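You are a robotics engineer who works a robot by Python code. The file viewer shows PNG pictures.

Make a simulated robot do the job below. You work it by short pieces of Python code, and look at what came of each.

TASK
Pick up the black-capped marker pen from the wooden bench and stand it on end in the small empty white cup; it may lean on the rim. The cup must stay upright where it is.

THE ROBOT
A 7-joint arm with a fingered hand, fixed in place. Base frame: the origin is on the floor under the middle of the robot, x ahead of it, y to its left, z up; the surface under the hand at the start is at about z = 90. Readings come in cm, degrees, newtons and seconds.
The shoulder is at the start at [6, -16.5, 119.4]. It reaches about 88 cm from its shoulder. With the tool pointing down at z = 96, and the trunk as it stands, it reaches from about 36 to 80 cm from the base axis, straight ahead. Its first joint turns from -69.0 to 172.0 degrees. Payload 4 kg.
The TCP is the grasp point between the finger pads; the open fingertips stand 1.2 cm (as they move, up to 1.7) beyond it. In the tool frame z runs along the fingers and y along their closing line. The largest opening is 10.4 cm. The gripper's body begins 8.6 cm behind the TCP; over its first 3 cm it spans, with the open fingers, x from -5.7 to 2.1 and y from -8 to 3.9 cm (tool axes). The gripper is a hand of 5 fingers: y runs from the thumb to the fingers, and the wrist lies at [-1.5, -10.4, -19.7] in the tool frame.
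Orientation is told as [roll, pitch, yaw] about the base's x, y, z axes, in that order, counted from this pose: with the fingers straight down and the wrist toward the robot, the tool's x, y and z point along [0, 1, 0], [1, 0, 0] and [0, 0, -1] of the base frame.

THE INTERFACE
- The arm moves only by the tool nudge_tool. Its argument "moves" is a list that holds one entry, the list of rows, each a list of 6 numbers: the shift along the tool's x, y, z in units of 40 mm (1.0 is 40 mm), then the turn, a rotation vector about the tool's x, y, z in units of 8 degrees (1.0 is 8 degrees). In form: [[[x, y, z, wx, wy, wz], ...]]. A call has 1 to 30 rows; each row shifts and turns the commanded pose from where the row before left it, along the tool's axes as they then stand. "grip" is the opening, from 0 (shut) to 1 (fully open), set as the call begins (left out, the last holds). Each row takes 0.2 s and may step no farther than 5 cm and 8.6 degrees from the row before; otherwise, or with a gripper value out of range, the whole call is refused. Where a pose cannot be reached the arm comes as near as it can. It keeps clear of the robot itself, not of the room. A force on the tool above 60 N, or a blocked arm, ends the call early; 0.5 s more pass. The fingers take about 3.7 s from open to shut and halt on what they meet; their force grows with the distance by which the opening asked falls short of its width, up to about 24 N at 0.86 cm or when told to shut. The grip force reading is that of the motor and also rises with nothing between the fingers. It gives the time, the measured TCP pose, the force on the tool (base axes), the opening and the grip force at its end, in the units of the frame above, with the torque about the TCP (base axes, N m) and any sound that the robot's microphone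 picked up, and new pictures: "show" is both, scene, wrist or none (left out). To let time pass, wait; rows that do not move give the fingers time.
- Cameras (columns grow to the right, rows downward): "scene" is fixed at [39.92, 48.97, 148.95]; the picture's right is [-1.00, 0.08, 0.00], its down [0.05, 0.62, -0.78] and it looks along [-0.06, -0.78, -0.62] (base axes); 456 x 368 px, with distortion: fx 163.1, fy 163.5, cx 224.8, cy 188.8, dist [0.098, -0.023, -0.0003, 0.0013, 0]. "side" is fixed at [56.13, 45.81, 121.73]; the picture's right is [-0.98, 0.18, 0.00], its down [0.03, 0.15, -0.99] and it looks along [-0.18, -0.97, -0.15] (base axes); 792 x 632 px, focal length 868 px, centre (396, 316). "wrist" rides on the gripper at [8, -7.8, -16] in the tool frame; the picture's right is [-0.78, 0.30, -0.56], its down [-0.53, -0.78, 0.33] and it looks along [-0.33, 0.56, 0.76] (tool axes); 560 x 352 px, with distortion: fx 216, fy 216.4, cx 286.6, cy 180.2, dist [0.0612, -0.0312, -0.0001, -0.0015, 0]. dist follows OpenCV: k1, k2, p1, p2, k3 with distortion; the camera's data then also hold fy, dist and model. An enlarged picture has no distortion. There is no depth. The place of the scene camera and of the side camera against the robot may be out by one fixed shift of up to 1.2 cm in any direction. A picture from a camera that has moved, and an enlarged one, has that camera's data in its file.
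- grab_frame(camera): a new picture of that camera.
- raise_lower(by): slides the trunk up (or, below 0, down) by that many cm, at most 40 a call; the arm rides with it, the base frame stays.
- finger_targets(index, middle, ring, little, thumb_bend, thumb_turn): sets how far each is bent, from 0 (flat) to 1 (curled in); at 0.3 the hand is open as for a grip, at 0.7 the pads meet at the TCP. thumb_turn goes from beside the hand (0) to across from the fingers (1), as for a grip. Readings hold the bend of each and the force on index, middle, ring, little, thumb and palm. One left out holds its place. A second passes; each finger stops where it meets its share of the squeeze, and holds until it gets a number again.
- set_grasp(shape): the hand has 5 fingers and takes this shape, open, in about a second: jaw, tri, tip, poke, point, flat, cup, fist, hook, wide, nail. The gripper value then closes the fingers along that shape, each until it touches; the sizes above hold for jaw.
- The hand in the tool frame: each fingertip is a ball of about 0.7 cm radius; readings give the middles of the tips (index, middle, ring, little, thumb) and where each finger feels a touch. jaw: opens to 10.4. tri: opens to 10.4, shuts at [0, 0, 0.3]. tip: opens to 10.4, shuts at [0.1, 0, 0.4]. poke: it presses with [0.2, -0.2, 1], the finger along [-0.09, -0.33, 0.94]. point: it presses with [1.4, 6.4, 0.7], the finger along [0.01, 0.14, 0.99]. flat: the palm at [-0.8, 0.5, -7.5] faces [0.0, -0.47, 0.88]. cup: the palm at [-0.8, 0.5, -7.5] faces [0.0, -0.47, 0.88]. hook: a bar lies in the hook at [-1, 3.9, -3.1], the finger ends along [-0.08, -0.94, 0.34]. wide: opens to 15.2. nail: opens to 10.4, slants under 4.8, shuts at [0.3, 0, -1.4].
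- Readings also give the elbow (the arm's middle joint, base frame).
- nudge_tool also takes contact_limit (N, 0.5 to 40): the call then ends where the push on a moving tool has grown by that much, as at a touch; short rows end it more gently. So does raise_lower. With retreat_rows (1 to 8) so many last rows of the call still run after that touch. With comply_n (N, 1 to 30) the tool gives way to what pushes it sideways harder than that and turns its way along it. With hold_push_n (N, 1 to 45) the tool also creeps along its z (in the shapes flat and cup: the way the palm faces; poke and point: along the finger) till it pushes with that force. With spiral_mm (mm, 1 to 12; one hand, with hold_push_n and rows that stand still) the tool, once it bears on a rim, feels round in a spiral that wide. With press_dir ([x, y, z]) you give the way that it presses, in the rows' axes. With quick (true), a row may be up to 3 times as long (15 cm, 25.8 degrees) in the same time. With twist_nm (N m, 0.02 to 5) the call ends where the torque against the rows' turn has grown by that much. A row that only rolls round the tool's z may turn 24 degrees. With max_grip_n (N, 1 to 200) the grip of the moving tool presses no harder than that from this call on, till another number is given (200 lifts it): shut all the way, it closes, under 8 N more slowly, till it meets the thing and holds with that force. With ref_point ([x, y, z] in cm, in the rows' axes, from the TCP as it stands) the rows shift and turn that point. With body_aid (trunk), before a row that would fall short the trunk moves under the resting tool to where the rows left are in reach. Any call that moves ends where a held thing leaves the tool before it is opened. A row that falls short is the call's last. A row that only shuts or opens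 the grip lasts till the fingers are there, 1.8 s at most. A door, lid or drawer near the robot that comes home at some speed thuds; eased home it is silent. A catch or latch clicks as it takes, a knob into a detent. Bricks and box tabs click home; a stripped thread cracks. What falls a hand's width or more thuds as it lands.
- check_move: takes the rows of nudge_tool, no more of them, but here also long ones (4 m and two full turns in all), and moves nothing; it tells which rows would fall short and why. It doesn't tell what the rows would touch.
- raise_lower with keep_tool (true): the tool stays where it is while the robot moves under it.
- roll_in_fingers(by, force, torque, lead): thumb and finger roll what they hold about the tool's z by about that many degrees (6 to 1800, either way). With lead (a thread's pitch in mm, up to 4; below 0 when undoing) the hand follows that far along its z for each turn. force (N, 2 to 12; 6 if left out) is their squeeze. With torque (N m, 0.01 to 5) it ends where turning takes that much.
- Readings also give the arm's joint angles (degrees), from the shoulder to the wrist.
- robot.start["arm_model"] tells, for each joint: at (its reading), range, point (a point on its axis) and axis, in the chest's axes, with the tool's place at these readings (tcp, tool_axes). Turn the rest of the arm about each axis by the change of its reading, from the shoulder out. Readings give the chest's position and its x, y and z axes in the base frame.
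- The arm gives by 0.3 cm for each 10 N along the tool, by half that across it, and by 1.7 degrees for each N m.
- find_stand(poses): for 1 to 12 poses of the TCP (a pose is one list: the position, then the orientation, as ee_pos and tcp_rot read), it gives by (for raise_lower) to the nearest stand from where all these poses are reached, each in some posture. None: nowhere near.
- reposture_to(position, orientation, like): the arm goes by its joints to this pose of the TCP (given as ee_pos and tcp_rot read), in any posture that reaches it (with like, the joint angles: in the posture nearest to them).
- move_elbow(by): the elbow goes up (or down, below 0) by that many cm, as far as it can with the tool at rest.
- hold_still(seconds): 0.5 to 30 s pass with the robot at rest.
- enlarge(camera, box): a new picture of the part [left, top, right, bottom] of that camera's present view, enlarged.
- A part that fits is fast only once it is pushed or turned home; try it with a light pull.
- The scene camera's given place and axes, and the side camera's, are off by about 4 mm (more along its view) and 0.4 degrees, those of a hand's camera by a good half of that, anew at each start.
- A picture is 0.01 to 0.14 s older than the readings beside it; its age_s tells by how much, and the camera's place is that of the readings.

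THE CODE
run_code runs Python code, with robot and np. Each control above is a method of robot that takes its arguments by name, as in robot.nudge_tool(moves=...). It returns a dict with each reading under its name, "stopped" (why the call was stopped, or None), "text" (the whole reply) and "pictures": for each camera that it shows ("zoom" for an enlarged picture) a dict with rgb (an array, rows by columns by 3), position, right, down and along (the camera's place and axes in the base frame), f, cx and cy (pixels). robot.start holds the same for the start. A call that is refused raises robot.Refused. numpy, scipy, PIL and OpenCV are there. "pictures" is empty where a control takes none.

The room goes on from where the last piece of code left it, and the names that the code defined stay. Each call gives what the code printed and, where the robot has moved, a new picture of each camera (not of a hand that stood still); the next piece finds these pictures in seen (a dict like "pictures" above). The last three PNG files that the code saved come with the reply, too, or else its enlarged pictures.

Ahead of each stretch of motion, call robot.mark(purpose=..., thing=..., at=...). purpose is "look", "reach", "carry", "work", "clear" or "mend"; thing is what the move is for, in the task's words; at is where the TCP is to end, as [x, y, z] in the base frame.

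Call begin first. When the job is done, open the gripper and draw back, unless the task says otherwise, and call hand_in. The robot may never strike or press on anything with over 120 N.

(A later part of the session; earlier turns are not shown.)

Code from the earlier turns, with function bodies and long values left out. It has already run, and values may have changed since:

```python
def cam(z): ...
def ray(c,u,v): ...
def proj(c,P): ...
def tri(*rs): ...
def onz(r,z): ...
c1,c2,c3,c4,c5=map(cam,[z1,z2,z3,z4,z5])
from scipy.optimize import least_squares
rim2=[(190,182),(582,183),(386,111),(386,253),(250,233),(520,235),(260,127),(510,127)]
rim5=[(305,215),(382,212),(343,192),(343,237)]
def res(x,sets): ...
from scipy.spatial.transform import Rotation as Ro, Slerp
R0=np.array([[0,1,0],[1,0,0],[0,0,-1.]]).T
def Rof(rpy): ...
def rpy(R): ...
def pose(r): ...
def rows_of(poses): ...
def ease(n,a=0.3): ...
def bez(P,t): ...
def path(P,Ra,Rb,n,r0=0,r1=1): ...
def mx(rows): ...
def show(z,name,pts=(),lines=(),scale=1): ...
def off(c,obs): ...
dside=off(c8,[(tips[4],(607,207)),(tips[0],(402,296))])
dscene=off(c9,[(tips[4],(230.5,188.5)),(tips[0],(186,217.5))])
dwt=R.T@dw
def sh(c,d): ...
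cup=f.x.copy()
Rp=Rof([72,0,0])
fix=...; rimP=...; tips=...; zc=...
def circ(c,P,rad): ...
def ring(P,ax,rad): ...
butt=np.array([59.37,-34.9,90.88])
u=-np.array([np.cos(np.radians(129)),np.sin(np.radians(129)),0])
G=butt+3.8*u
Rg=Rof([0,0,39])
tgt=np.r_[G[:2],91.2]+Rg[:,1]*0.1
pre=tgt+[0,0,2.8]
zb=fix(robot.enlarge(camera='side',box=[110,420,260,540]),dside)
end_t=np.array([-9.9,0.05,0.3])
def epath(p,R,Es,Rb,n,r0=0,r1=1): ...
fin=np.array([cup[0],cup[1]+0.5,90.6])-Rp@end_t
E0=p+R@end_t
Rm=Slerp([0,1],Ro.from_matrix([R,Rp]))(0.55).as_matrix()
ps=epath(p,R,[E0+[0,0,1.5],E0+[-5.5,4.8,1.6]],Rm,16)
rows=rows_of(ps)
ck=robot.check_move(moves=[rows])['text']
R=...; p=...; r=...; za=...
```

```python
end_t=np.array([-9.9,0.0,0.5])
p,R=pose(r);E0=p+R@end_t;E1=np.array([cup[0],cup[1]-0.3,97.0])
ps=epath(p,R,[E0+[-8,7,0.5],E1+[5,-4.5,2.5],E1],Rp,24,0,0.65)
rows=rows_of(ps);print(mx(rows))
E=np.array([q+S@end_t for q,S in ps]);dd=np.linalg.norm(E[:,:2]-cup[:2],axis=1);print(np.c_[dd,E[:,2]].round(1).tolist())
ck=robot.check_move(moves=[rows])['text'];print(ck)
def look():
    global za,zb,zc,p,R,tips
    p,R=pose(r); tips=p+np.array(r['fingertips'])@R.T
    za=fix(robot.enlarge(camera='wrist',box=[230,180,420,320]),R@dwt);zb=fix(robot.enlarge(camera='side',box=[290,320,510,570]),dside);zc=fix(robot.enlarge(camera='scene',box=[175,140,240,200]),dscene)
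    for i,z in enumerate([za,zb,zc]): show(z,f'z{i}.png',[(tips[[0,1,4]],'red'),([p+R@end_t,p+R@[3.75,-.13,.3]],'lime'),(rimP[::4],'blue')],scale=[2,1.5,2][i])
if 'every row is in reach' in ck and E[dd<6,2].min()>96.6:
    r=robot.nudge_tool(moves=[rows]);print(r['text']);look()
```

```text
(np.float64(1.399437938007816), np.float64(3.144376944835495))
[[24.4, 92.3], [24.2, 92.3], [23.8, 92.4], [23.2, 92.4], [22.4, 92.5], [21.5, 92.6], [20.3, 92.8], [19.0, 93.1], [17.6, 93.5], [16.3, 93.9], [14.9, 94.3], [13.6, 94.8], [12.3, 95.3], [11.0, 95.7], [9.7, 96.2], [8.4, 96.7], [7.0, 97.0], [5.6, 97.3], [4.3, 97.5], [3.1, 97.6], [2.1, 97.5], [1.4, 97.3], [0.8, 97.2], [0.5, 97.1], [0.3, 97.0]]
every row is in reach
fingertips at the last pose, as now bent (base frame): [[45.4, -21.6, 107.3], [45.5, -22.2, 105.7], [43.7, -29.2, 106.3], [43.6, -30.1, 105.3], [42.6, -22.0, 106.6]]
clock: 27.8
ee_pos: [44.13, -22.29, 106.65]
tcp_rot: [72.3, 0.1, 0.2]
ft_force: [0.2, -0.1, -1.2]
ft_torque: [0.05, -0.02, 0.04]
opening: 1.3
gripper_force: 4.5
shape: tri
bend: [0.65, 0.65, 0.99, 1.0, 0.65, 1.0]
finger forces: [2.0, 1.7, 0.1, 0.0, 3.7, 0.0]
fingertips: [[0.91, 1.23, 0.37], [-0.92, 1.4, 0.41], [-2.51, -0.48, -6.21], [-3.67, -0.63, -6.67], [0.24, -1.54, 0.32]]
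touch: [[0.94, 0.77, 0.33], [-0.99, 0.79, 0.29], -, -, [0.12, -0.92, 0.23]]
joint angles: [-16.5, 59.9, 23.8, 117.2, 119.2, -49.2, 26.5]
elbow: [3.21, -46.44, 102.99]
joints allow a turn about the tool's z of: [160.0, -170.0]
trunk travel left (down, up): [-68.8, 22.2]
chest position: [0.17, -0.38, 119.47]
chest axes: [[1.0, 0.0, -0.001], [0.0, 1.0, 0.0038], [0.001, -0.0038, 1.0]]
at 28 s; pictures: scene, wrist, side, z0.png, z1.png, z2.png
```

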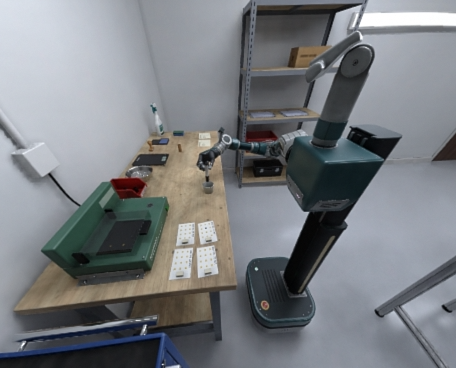

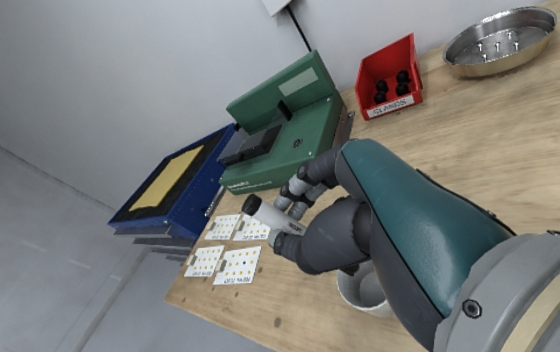

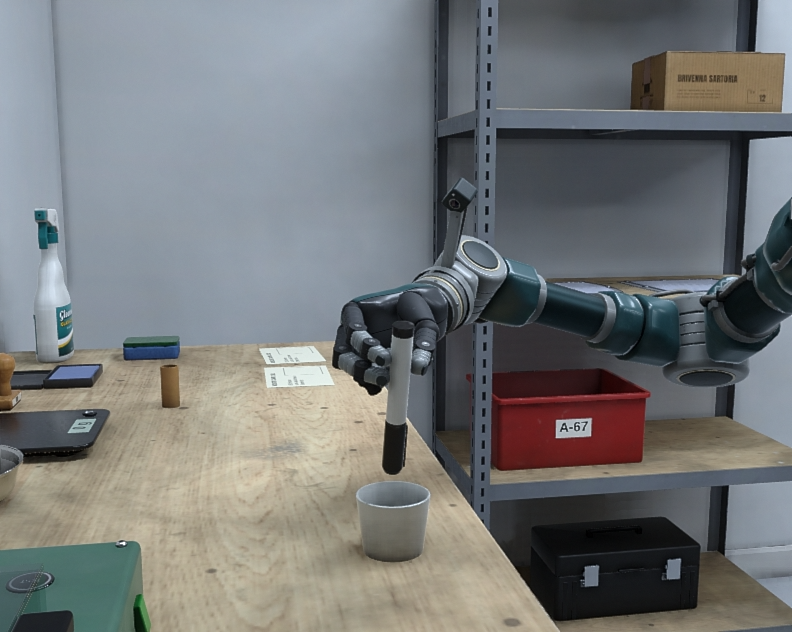

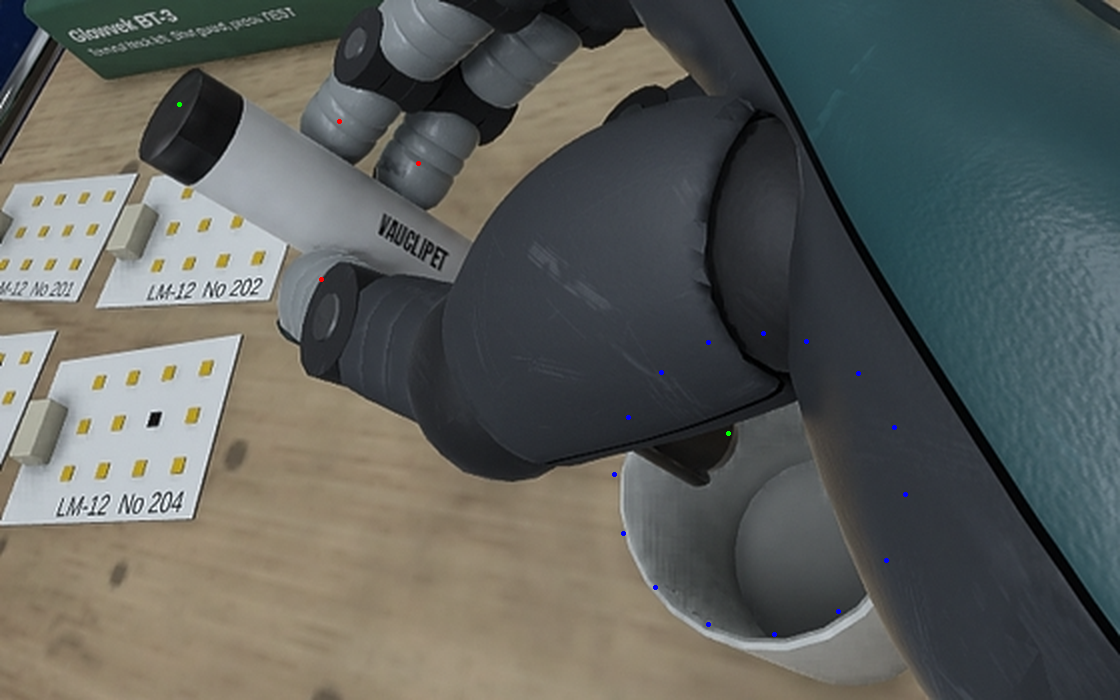

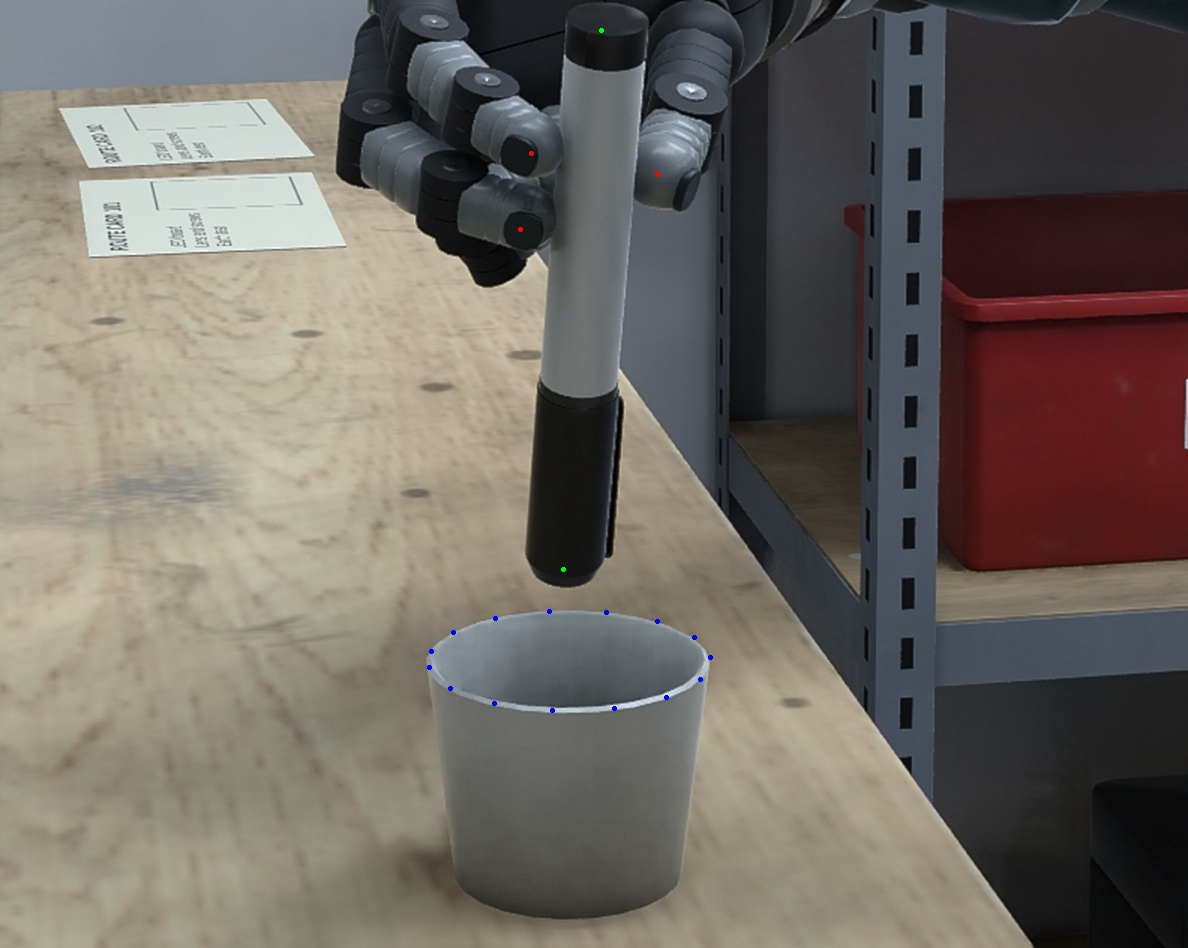

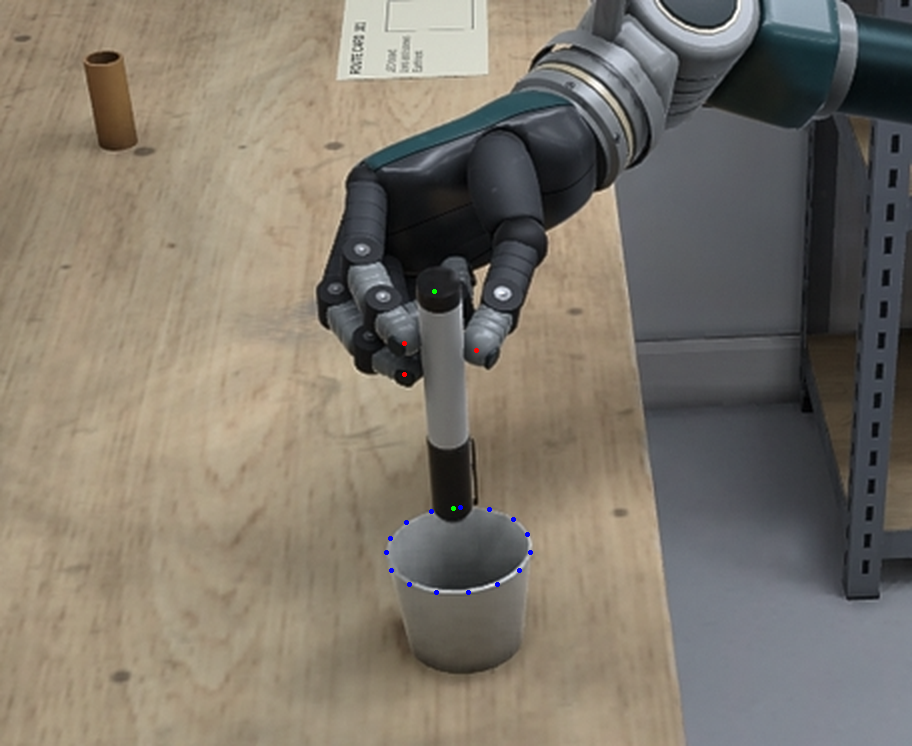

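```python
ca,cb,cc=cam(za),cam(zb),cam(zc)
B=tri(ray(ca,85.5,57.5),ray(cb,607/1.5,20/1.5),ray(cc,219,141.5));C=tri(ray(ca,355,218),ray(cb,563/1.5,571/1.5),ray(cc,227,254));print(B,C)
B,C=B[0],C[0];ax=(B-C)/np.linalg.norm(B-C);print(np.linalg.norm(B-C),ax,np.degrees(np.arccos(ax[2])),R.T@(B-p),R.T@(C-p))
rimw=[(a/2,b/2) for a,b in [(622,490),(627,540),(655,592),(706,635),(770,650),(832,636),(870,607)]]
f=least_squares(res,cup,args=([(ca,rimw),(sh(c2,dside),rim2),(sh(c5,dscene),rim5)],),diff_step=1e-4);print(f.x.round(2),np.round(f.fun,2))
cup2=f.x.copy()
# floor of the cup
fl=[(a/2,b/2) for a,b in [(736,555),(745,510),(775,473),(808,461),(748,605)]]
fl4=[(204,220),(220,182),(255,161),(300,154),(350,163),(383,190)]
g=least_squares(lambda x:res(np.r_[cup2[:2],x],[(ca,fl)])+res(np.r_[cup[:2],x],[(sh(c4,R0@dwt),fl4)]),[90.5,2.4],diff_step=1e-4);print(g.x,np.round(g.fun,2))
```

```text
(array([ 43.79, -21.05, 110.33]), [0.13, 0.07, 0.08]) (array([ 44.1 , -24.53,  97.19]), [0.12, 0.1, 0.08])
13.596547355854721 [-0.02279991  0.25594733  0.96642182] 14.889805072915236 [ 3.88259032 -0.34209182  0.06376184] [-9.69322484 -0.02130801  0.74231949]
[ 43.95 -24.68  94.98   3.26] [0.05 0.04 0.05 0.1  0.08 0.03 0.06 0.04 0.15 0.01 0.   0.02 0.02 0.02
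 0.04 0.   0.04 0.03 0.08]
[90.04300178  2.46089913] [0.01 0.03 0.07 0.19 0.05 0.08 0.06 0.08 0.07 0.11 0.01]
at 28 s; pictures: none, as the robot has not moved
```

```python
end_t=R.T@(C-p); butt_t=R.T@(B-p)
want=np.array([0,np.sin(np.radians(18)),np.cos(np.radians(18))]);w=np.cross(ax,want)
Rf=Ro.from_rotvec(w/np.linalg.norm(w)*np.arcsin(np.linalg.norm(w))).as_matrix()@R;print(rpy(Rf))
Ef=np.array([44.0,-24.2,90.25])
robot.mark(purpose='carry',thing='black-capped marker pen',at=[float(a) for a in Ef-Rf@end_t])
dz=np.array([.2,.4]+[.5]*9+[.4,.3,.25,.2,.15,.12,.1,.1,.1,.1]);s_=np.r_[0,np.cumsum(dz)/dz.sum()]
sl=Slerp([0,1],Ro.from_matrix([R,Rf]));ps=[]
for s1 in s_:
    k=min(1,s1/0.8);S=sl(k).as_matrix();E=np.r_[C[:2]+(Ef-C)[:2]*k,C[2]+(Ef-C)[2]*s1];ps.append((E-S@end_t,S))
rows=rows_of(ps);ck=robot.check_move(moves=[rows])['text'];print(ck)
def look():
    global za,zb,zc,p,R,tips
    p,R=pose(r); tips=p+np.array(r['fingertips'])@R.T
    za=fix(robot.enlarge(camera='wrist',box=[230,180,420,320]),R@dwt);zb=fix(robot.enlarge(camera='side',box=[290,370,510,570]),dside);zc=fix(robot.enlarge(camera='scene',box=[175,145,240,205]),dscene)
    for i,z in enumerate([za,zb,zc]): show(z,f'z{i}.png',[([p+R@end_t,p+R@butt_t],'lime'),(rimP[::4],'blue')],scale=[2,1.5,2][i])
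if 'every row is in reach' in ck:
    r=robot.nudge_tool(moves=[rows],contact_limit=1.5);print(r['text']);look();print(p+R@end_t)
```

```text
[69.13356135  1.3422425  -0.24390397]
every row is in reach
fingertips at the last pose, as now bent (base frame): [[45.6, -20.7, 100.3], [45.7, -21.4, 98.6], [43.7, -28.1, 99.5], [43.6, -29.0, 98.6], [42.8, -21.1, 99.6]]
clock: 32.2
ee_pos: [44.28, -21.55, 99.91]
tcp_rot: [69.3, 1.1, -0.4]
ft_force: [0.1, 0.4, 1.0]
ft_torque: [-0.04, -0.03, -0.01]
opening: 1.45
gripper_force: 5.5
shape: tri
bend: [0.65, 0.66, 1.0, 1.0, 0.64, 1.0]
finger forces: [2.7, 2.6, 0.0, 0.0, 5.0, 0.0]
fingertips: [[0.91, 1.23, 0.37], [-0.88, 1.29, 0.3], [-2.42, -0.44, -6.42], [-3.67, -0.61, -6.93], [0.24, -1.54, 0.32]]
touch: [[0.93, 0.85, 0.42], [-0.89, 0.89, 0.4], -, -, [0.13, -0.92, 0.29]]
joint angles: [-17.3, 56.3, 17.0, 115.4, 113.7, -47.1, 21.1]
elbow: [2.43, -45.15, 101.22]
joints allow a turn about the tool's z of: [160.0, -170.0]
trunk travel left (down, up): [-68.9, 22.1]
chest position: [0.17, -0.37, 119.46]
chest axes: [[1.0, 0.0, -0.001], [0.0, 1.0, 0.0037], [0.001, -0.0037, 1.0]]
stopped in row 19: the force on the tool changed by as much as was asked; the commanded pose now lies on the row's line, as far along as the tool got
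[ 44.06051914 -24.28044709  90.58226786]
at 32 s; pictures: scene, wrist, side, z0.png, z1.png, z2.png
```

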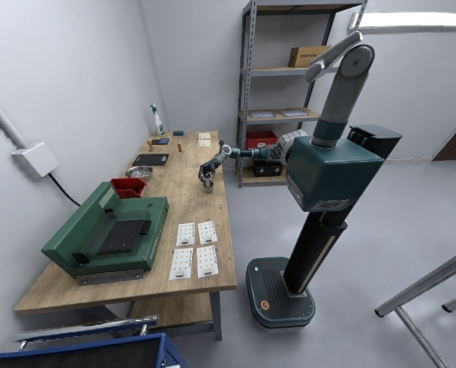

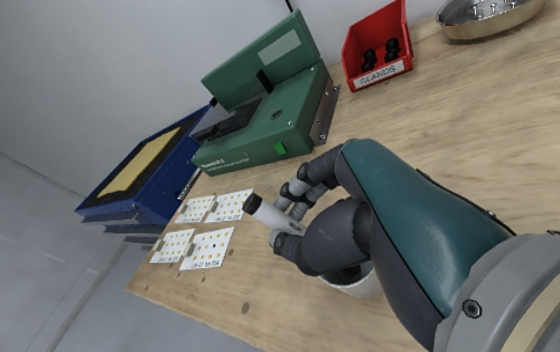

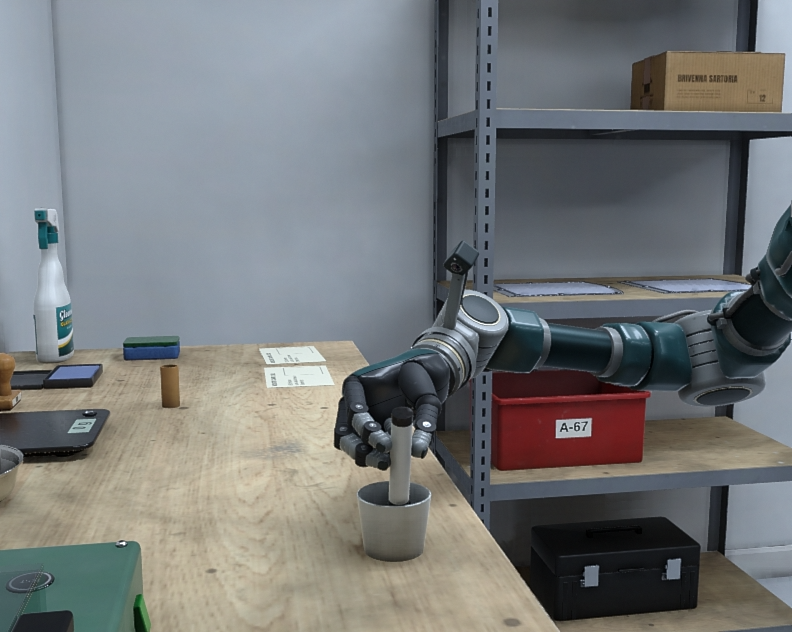

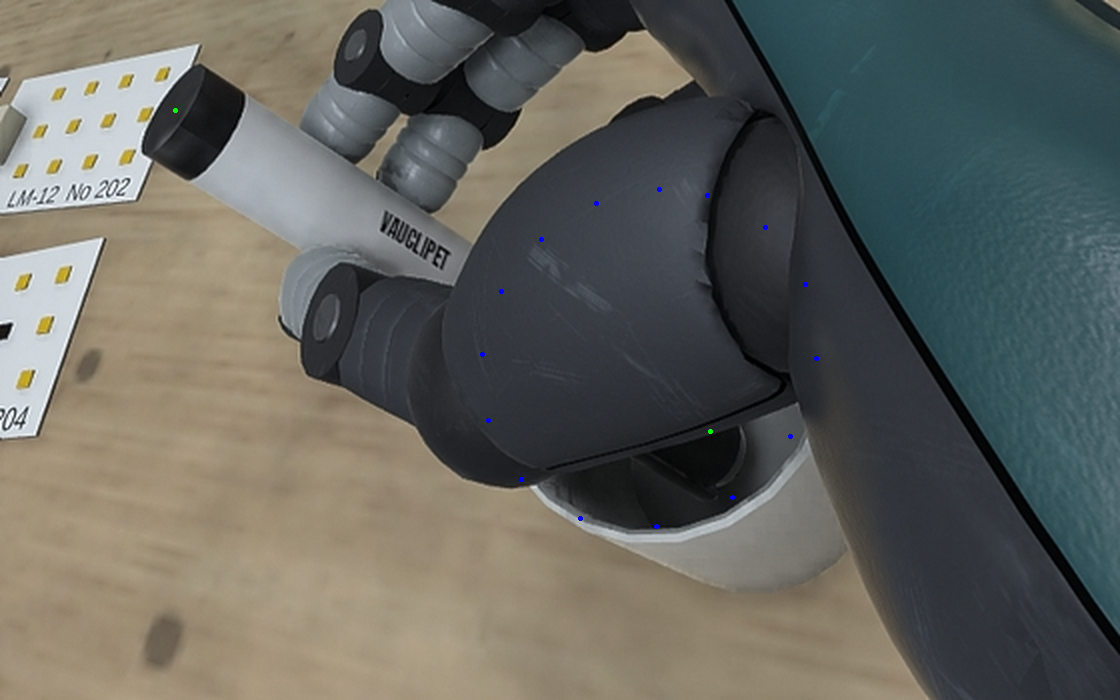

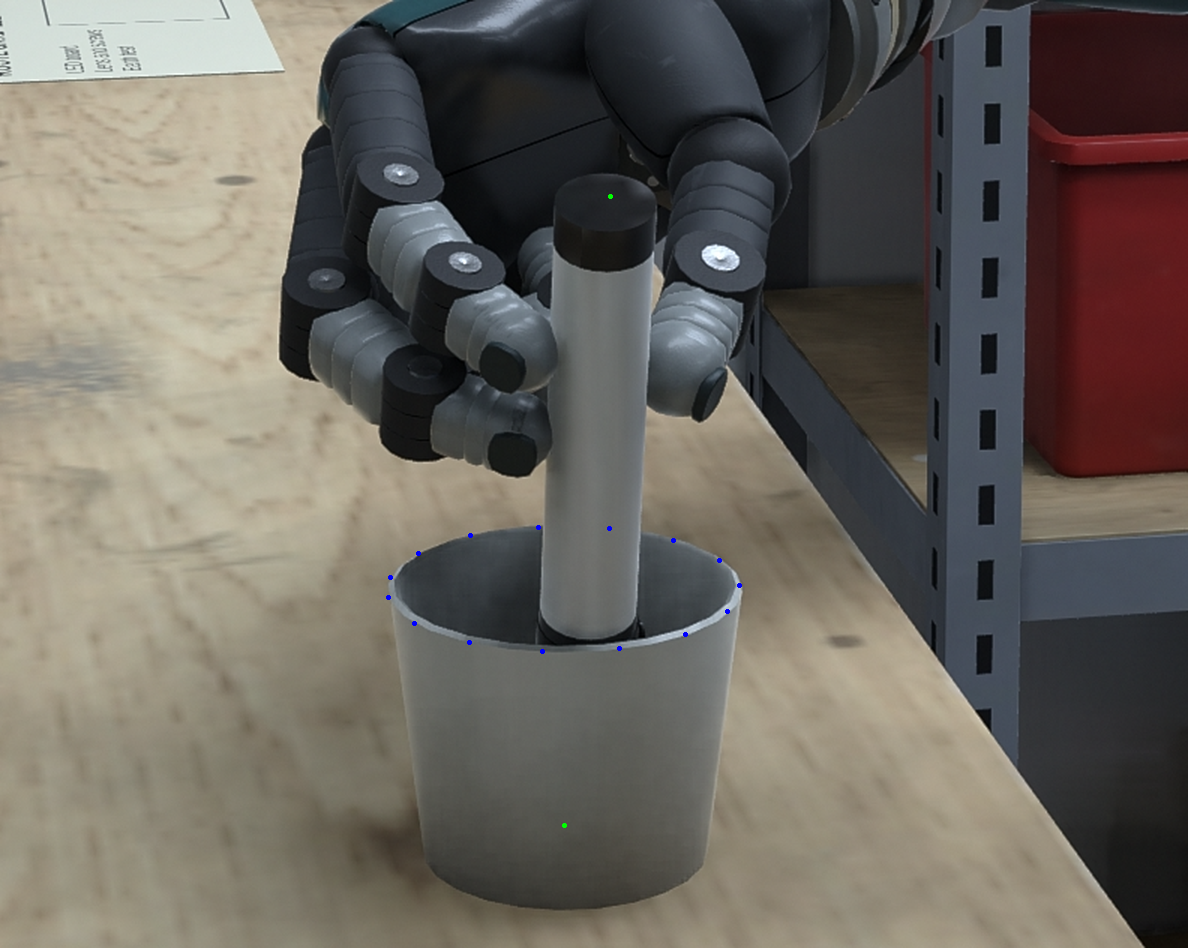

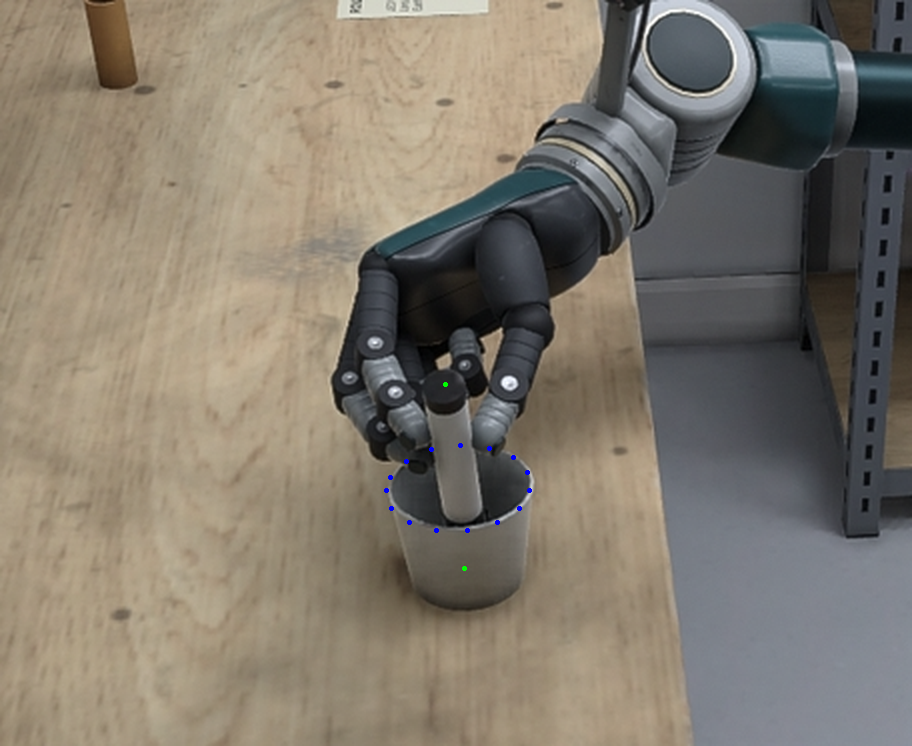

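```python
p,R=pose(r); out=p+np.array([-1,-13,10.])
robot.mark(purpose='clear',thing='black-capped marker pen',at=[float(a) for a in out])
r=robot.nudge_tool(moves=[[[0,0,0,0,0,0]]],grip=0.55);print(r['text']);look()
```

```text
clock: 34.0
ee_pos: [44.28, -21.54, 99.94]
tcp_rot: [69.3, 1.1, -0.4]
ft_force: [0.0, 0.1, -0.6]
mean force: [-0.15, -0.08, 0.12]
ft_torque: [-0.01, 0.01, -0.01]
opening: 5.64
gripper_force: 0.1
shape: tri
bend: [0.48, 0.49, 0.95, 0.96, 0.49, 1.0]
finger forces: [0.0, 0.0, 0.0, 0.0, 0.0, 0.0]
fingertips: [[0.87, 3.44, 0.37], [-0.83, 3.52, 0.29], [-2.51, -0.69, -5.52], [-3.61, -0.79, -6.16], [-0.1, -3.67, 0.31]]
joint angles: [-17.3, 56.3, 17.0, 115.5, 113.7, -47.1, 21.1]
elbow: [2.21, -45.15, 101.38]
joints allow a turn about the tool's z of: [160.0, -170.0]
trunk travel left (down, up): [-68.9, 22.1]
chest position: [0.16, -0.36, 119.47]
chest axes: [[1.0, 0.0, -0.001], [0.0, 1.0, 0.0036], [0.001, -0.0036, 1.0]]
at 34 s; pictures: scene, wrist, side, z0.png, z1.png, z2.png
```

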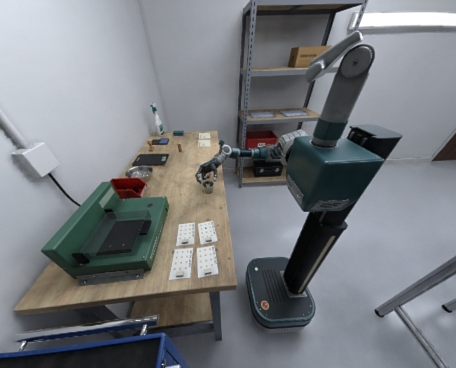

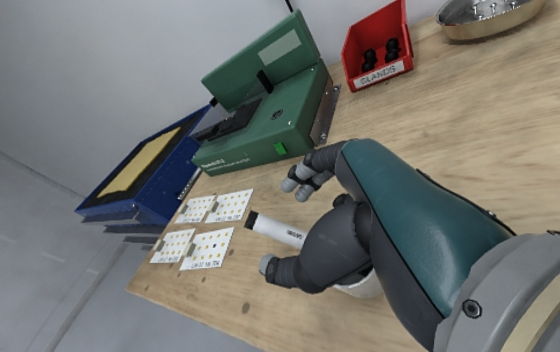

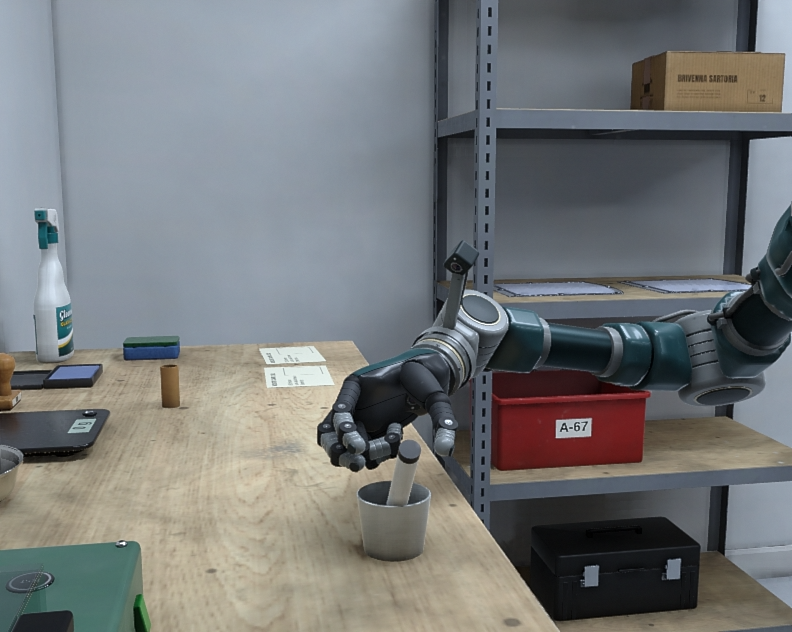

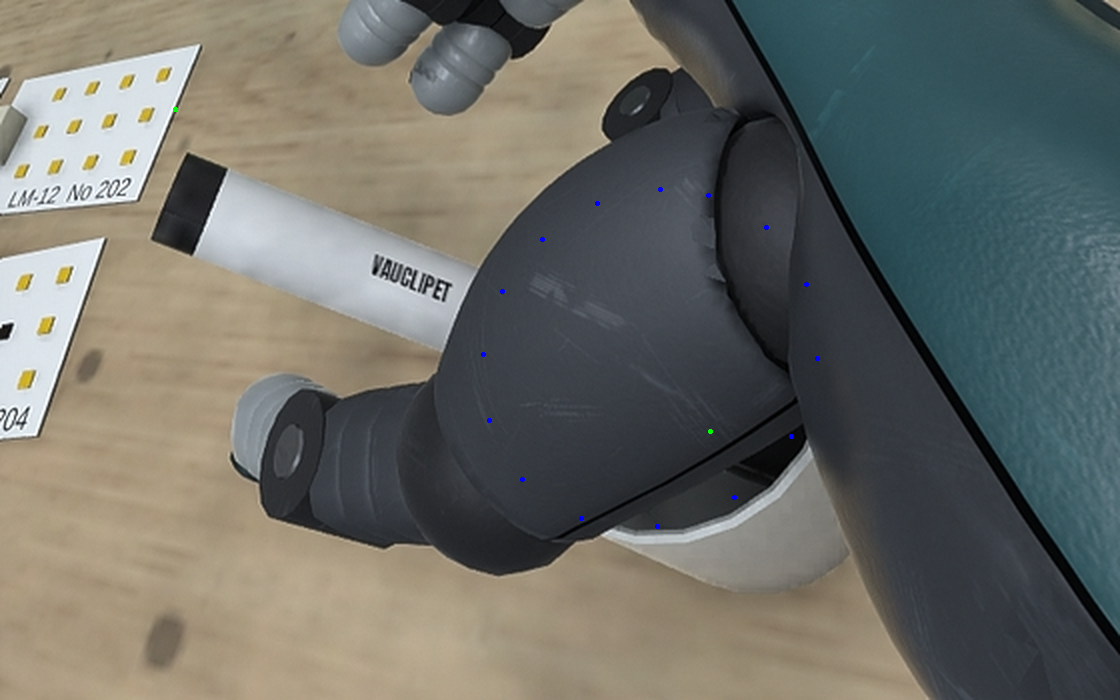

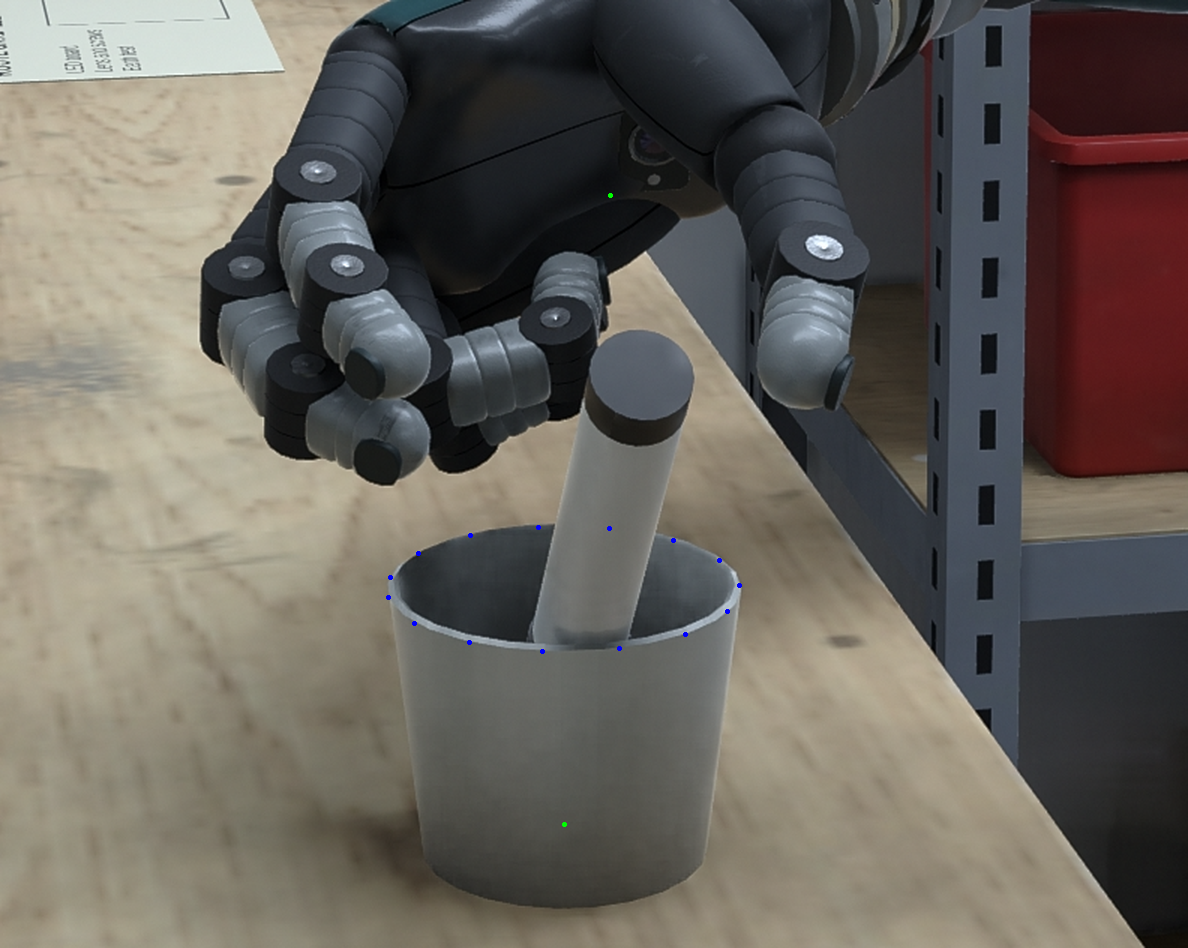

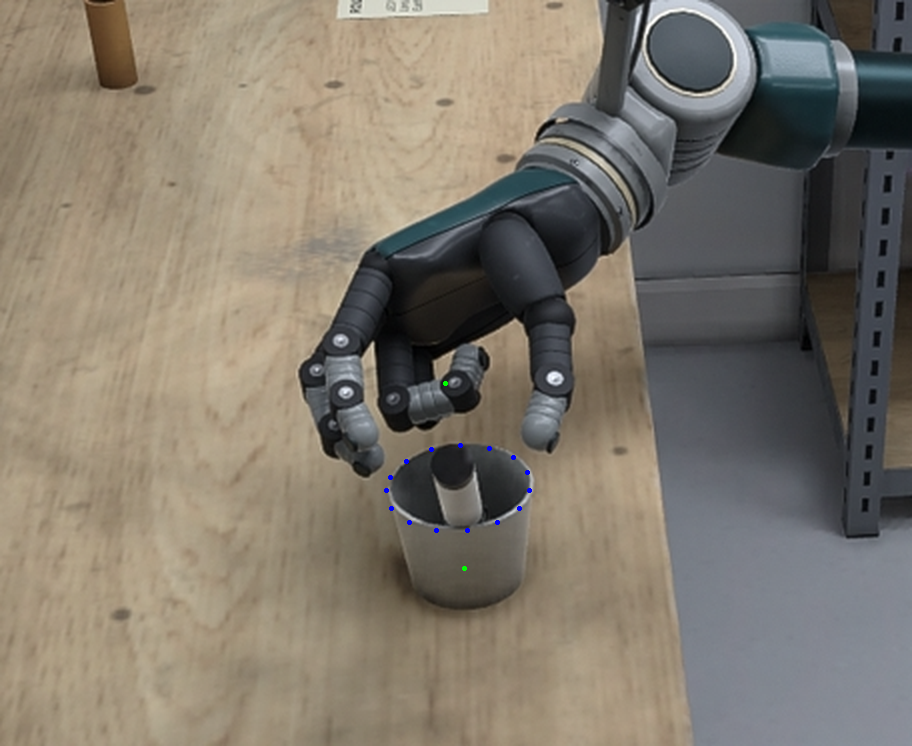

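```python
print(tri(ray(cam(za),85,98),ray(cam(zb),641/1.5,374/1.5),ray(cam(zc),226,233)))
p,R=pose(r)
rows=rows_of(path([p,p+[0,-6,3.5],out],R,R,10));ck=robot.check_move(moves=[rows])['text'];print(ck)
if 'every row is in reach' in ck:
    r=robot.nudge_tool(moves=[rows],grip=1);print(r['text'])
    p,R=pose(r)
    za=fix(robot.enlarge(camera='wrist',box=[200,200,390,340]),R@dwt);zb=fix(robot.enlarge(camera='side',box=[290,370,510,570]),dside);zc=fix(robot.enlarge(camera='scene',box=[175,145,240,205]),dscene)
    for i,z in enumerate([za,zb,zc]): show(z,f'z{i}.png',[(rimP[::4],'blue')],scale=[2,1.5,2][i])
```

```text
(array([ 43.9 , -17.81, 101.13]), [0.03, 0.05, 0.02])
every row is in reach
fingertips at the last pose, as now bent (base frame): [[46.8, -33.7, 110.6], [46.8, -34.4, 108.9], [42.5, -40.4, 109.6], [42.4, -41.5, 108.9], [39.6, -34.1, 110.0]]
clock: 36.7
ee_pos: [43.23, -34.42, 110.07]
tcp_rot: [69.2, 1.1, -0.4]
ft_force: [0.0, -0.3, -0.8]
ft_torque: [-0.01, 0.01, 0.0]
opening: 9.56
gripper_force: 0.0
shape: tri
bend: [0.32, 0.3, 0.95, 0.96, 0.34, 0.97]
finger forces: [0.0, 0.1, 0.0, 0.1, 0.0, 0.0]
fingertips: [[0.92, 5.82, 0.3], [-0.84, 5.87, 0.36], [-2.51, -0.69, -5.52], [-3.61, -0.79, -6.16], [0.01, -6.04, 0.17]]
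joint angles: [-17.9, 62.8, 38.7, 100.7, 126.7, -68.9, 20.0]
elbow: [3.06, -47.65, 105.39]
joints allow a turn about the tool's z of: [150.0, -100.0]
trunk travel left (down, up): [-68.9, 22.1]
chest position: [0.16, -0.43, 119.49]
chest axes: [[1.0, 0.0, -0.001], [0.0, 1.0, 0.0042], [0.001, -0.0042, 1.0]]
at 37 s; pictures: scene, wrist, side, z0.png, z1.png, z2.png
```

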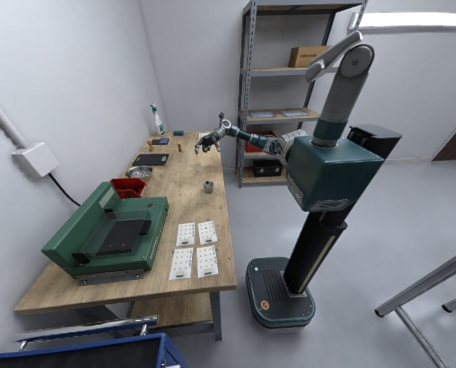

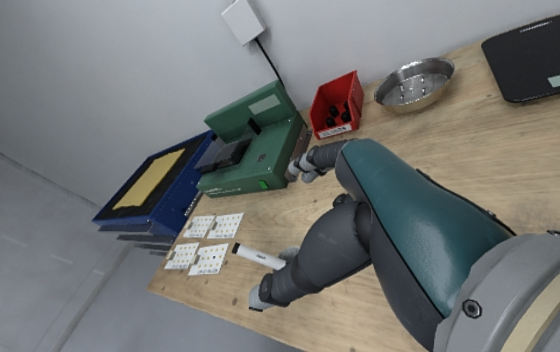

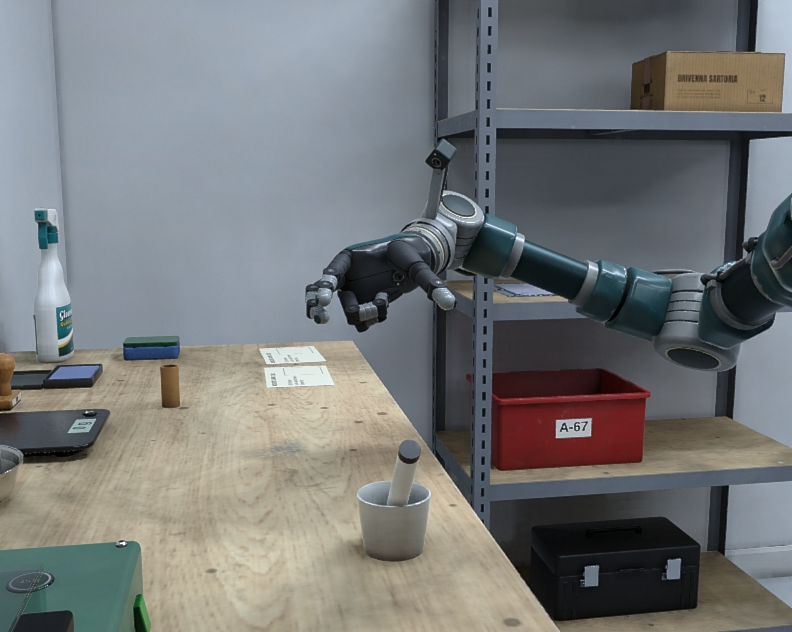

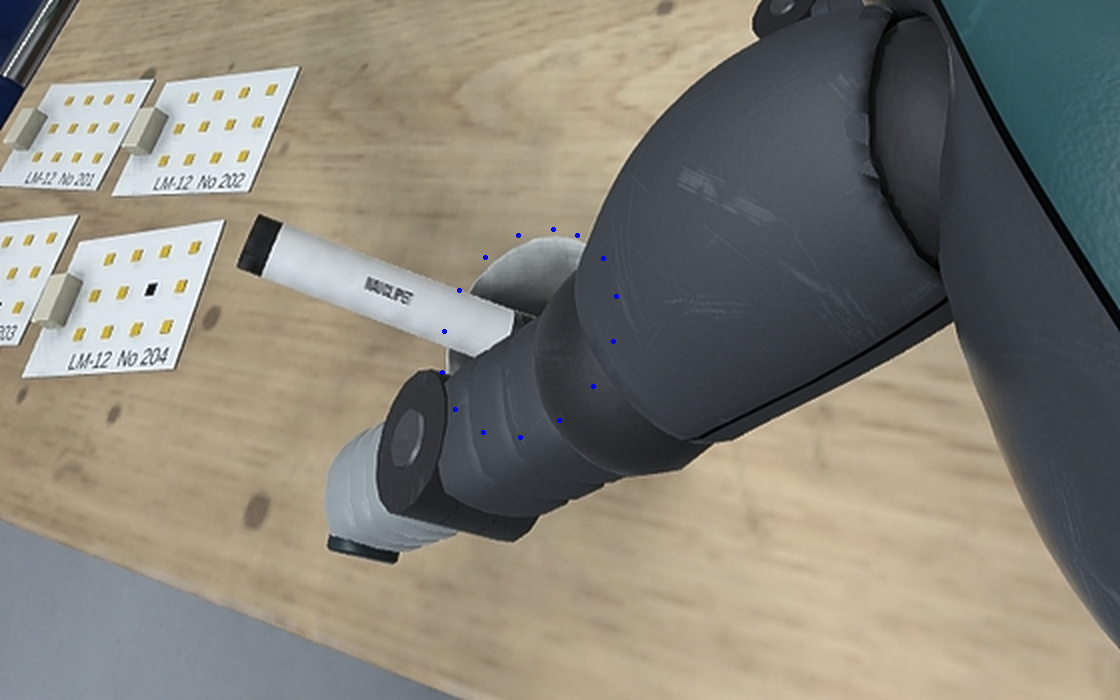

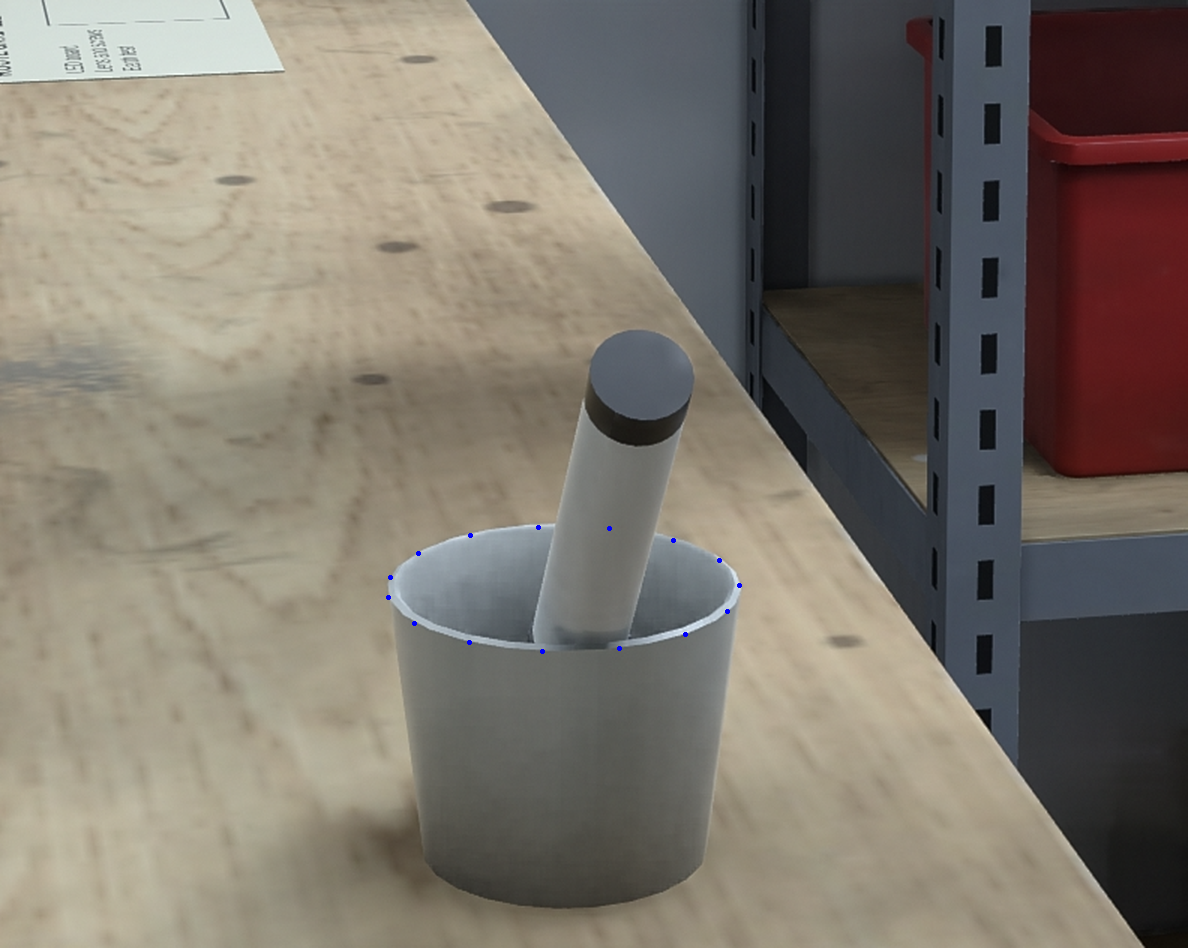

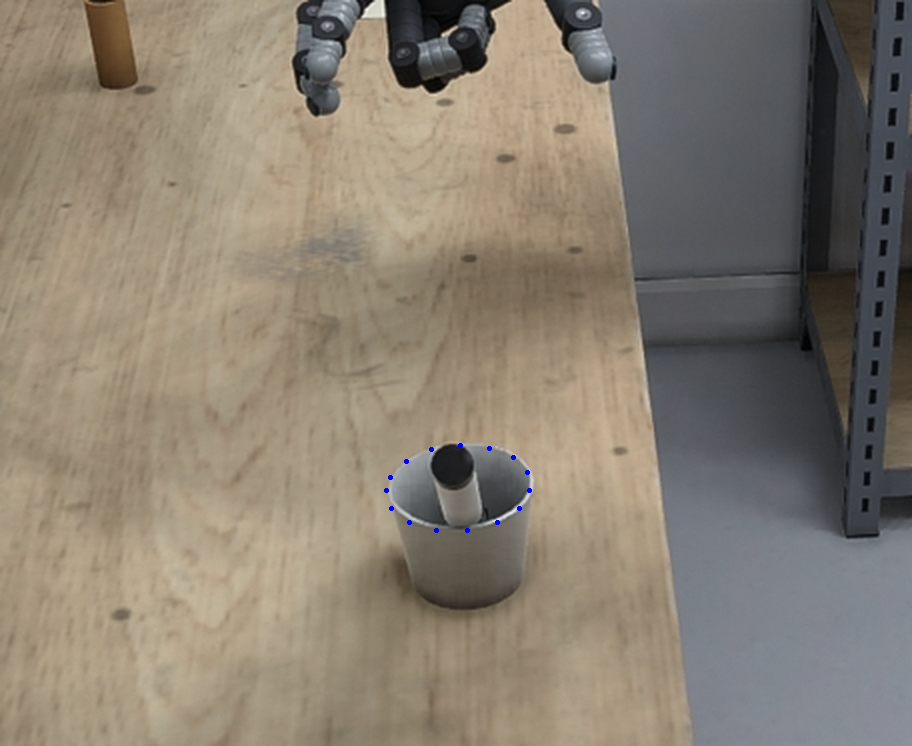

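Request:
hand_in()

```text
Handed in.
```

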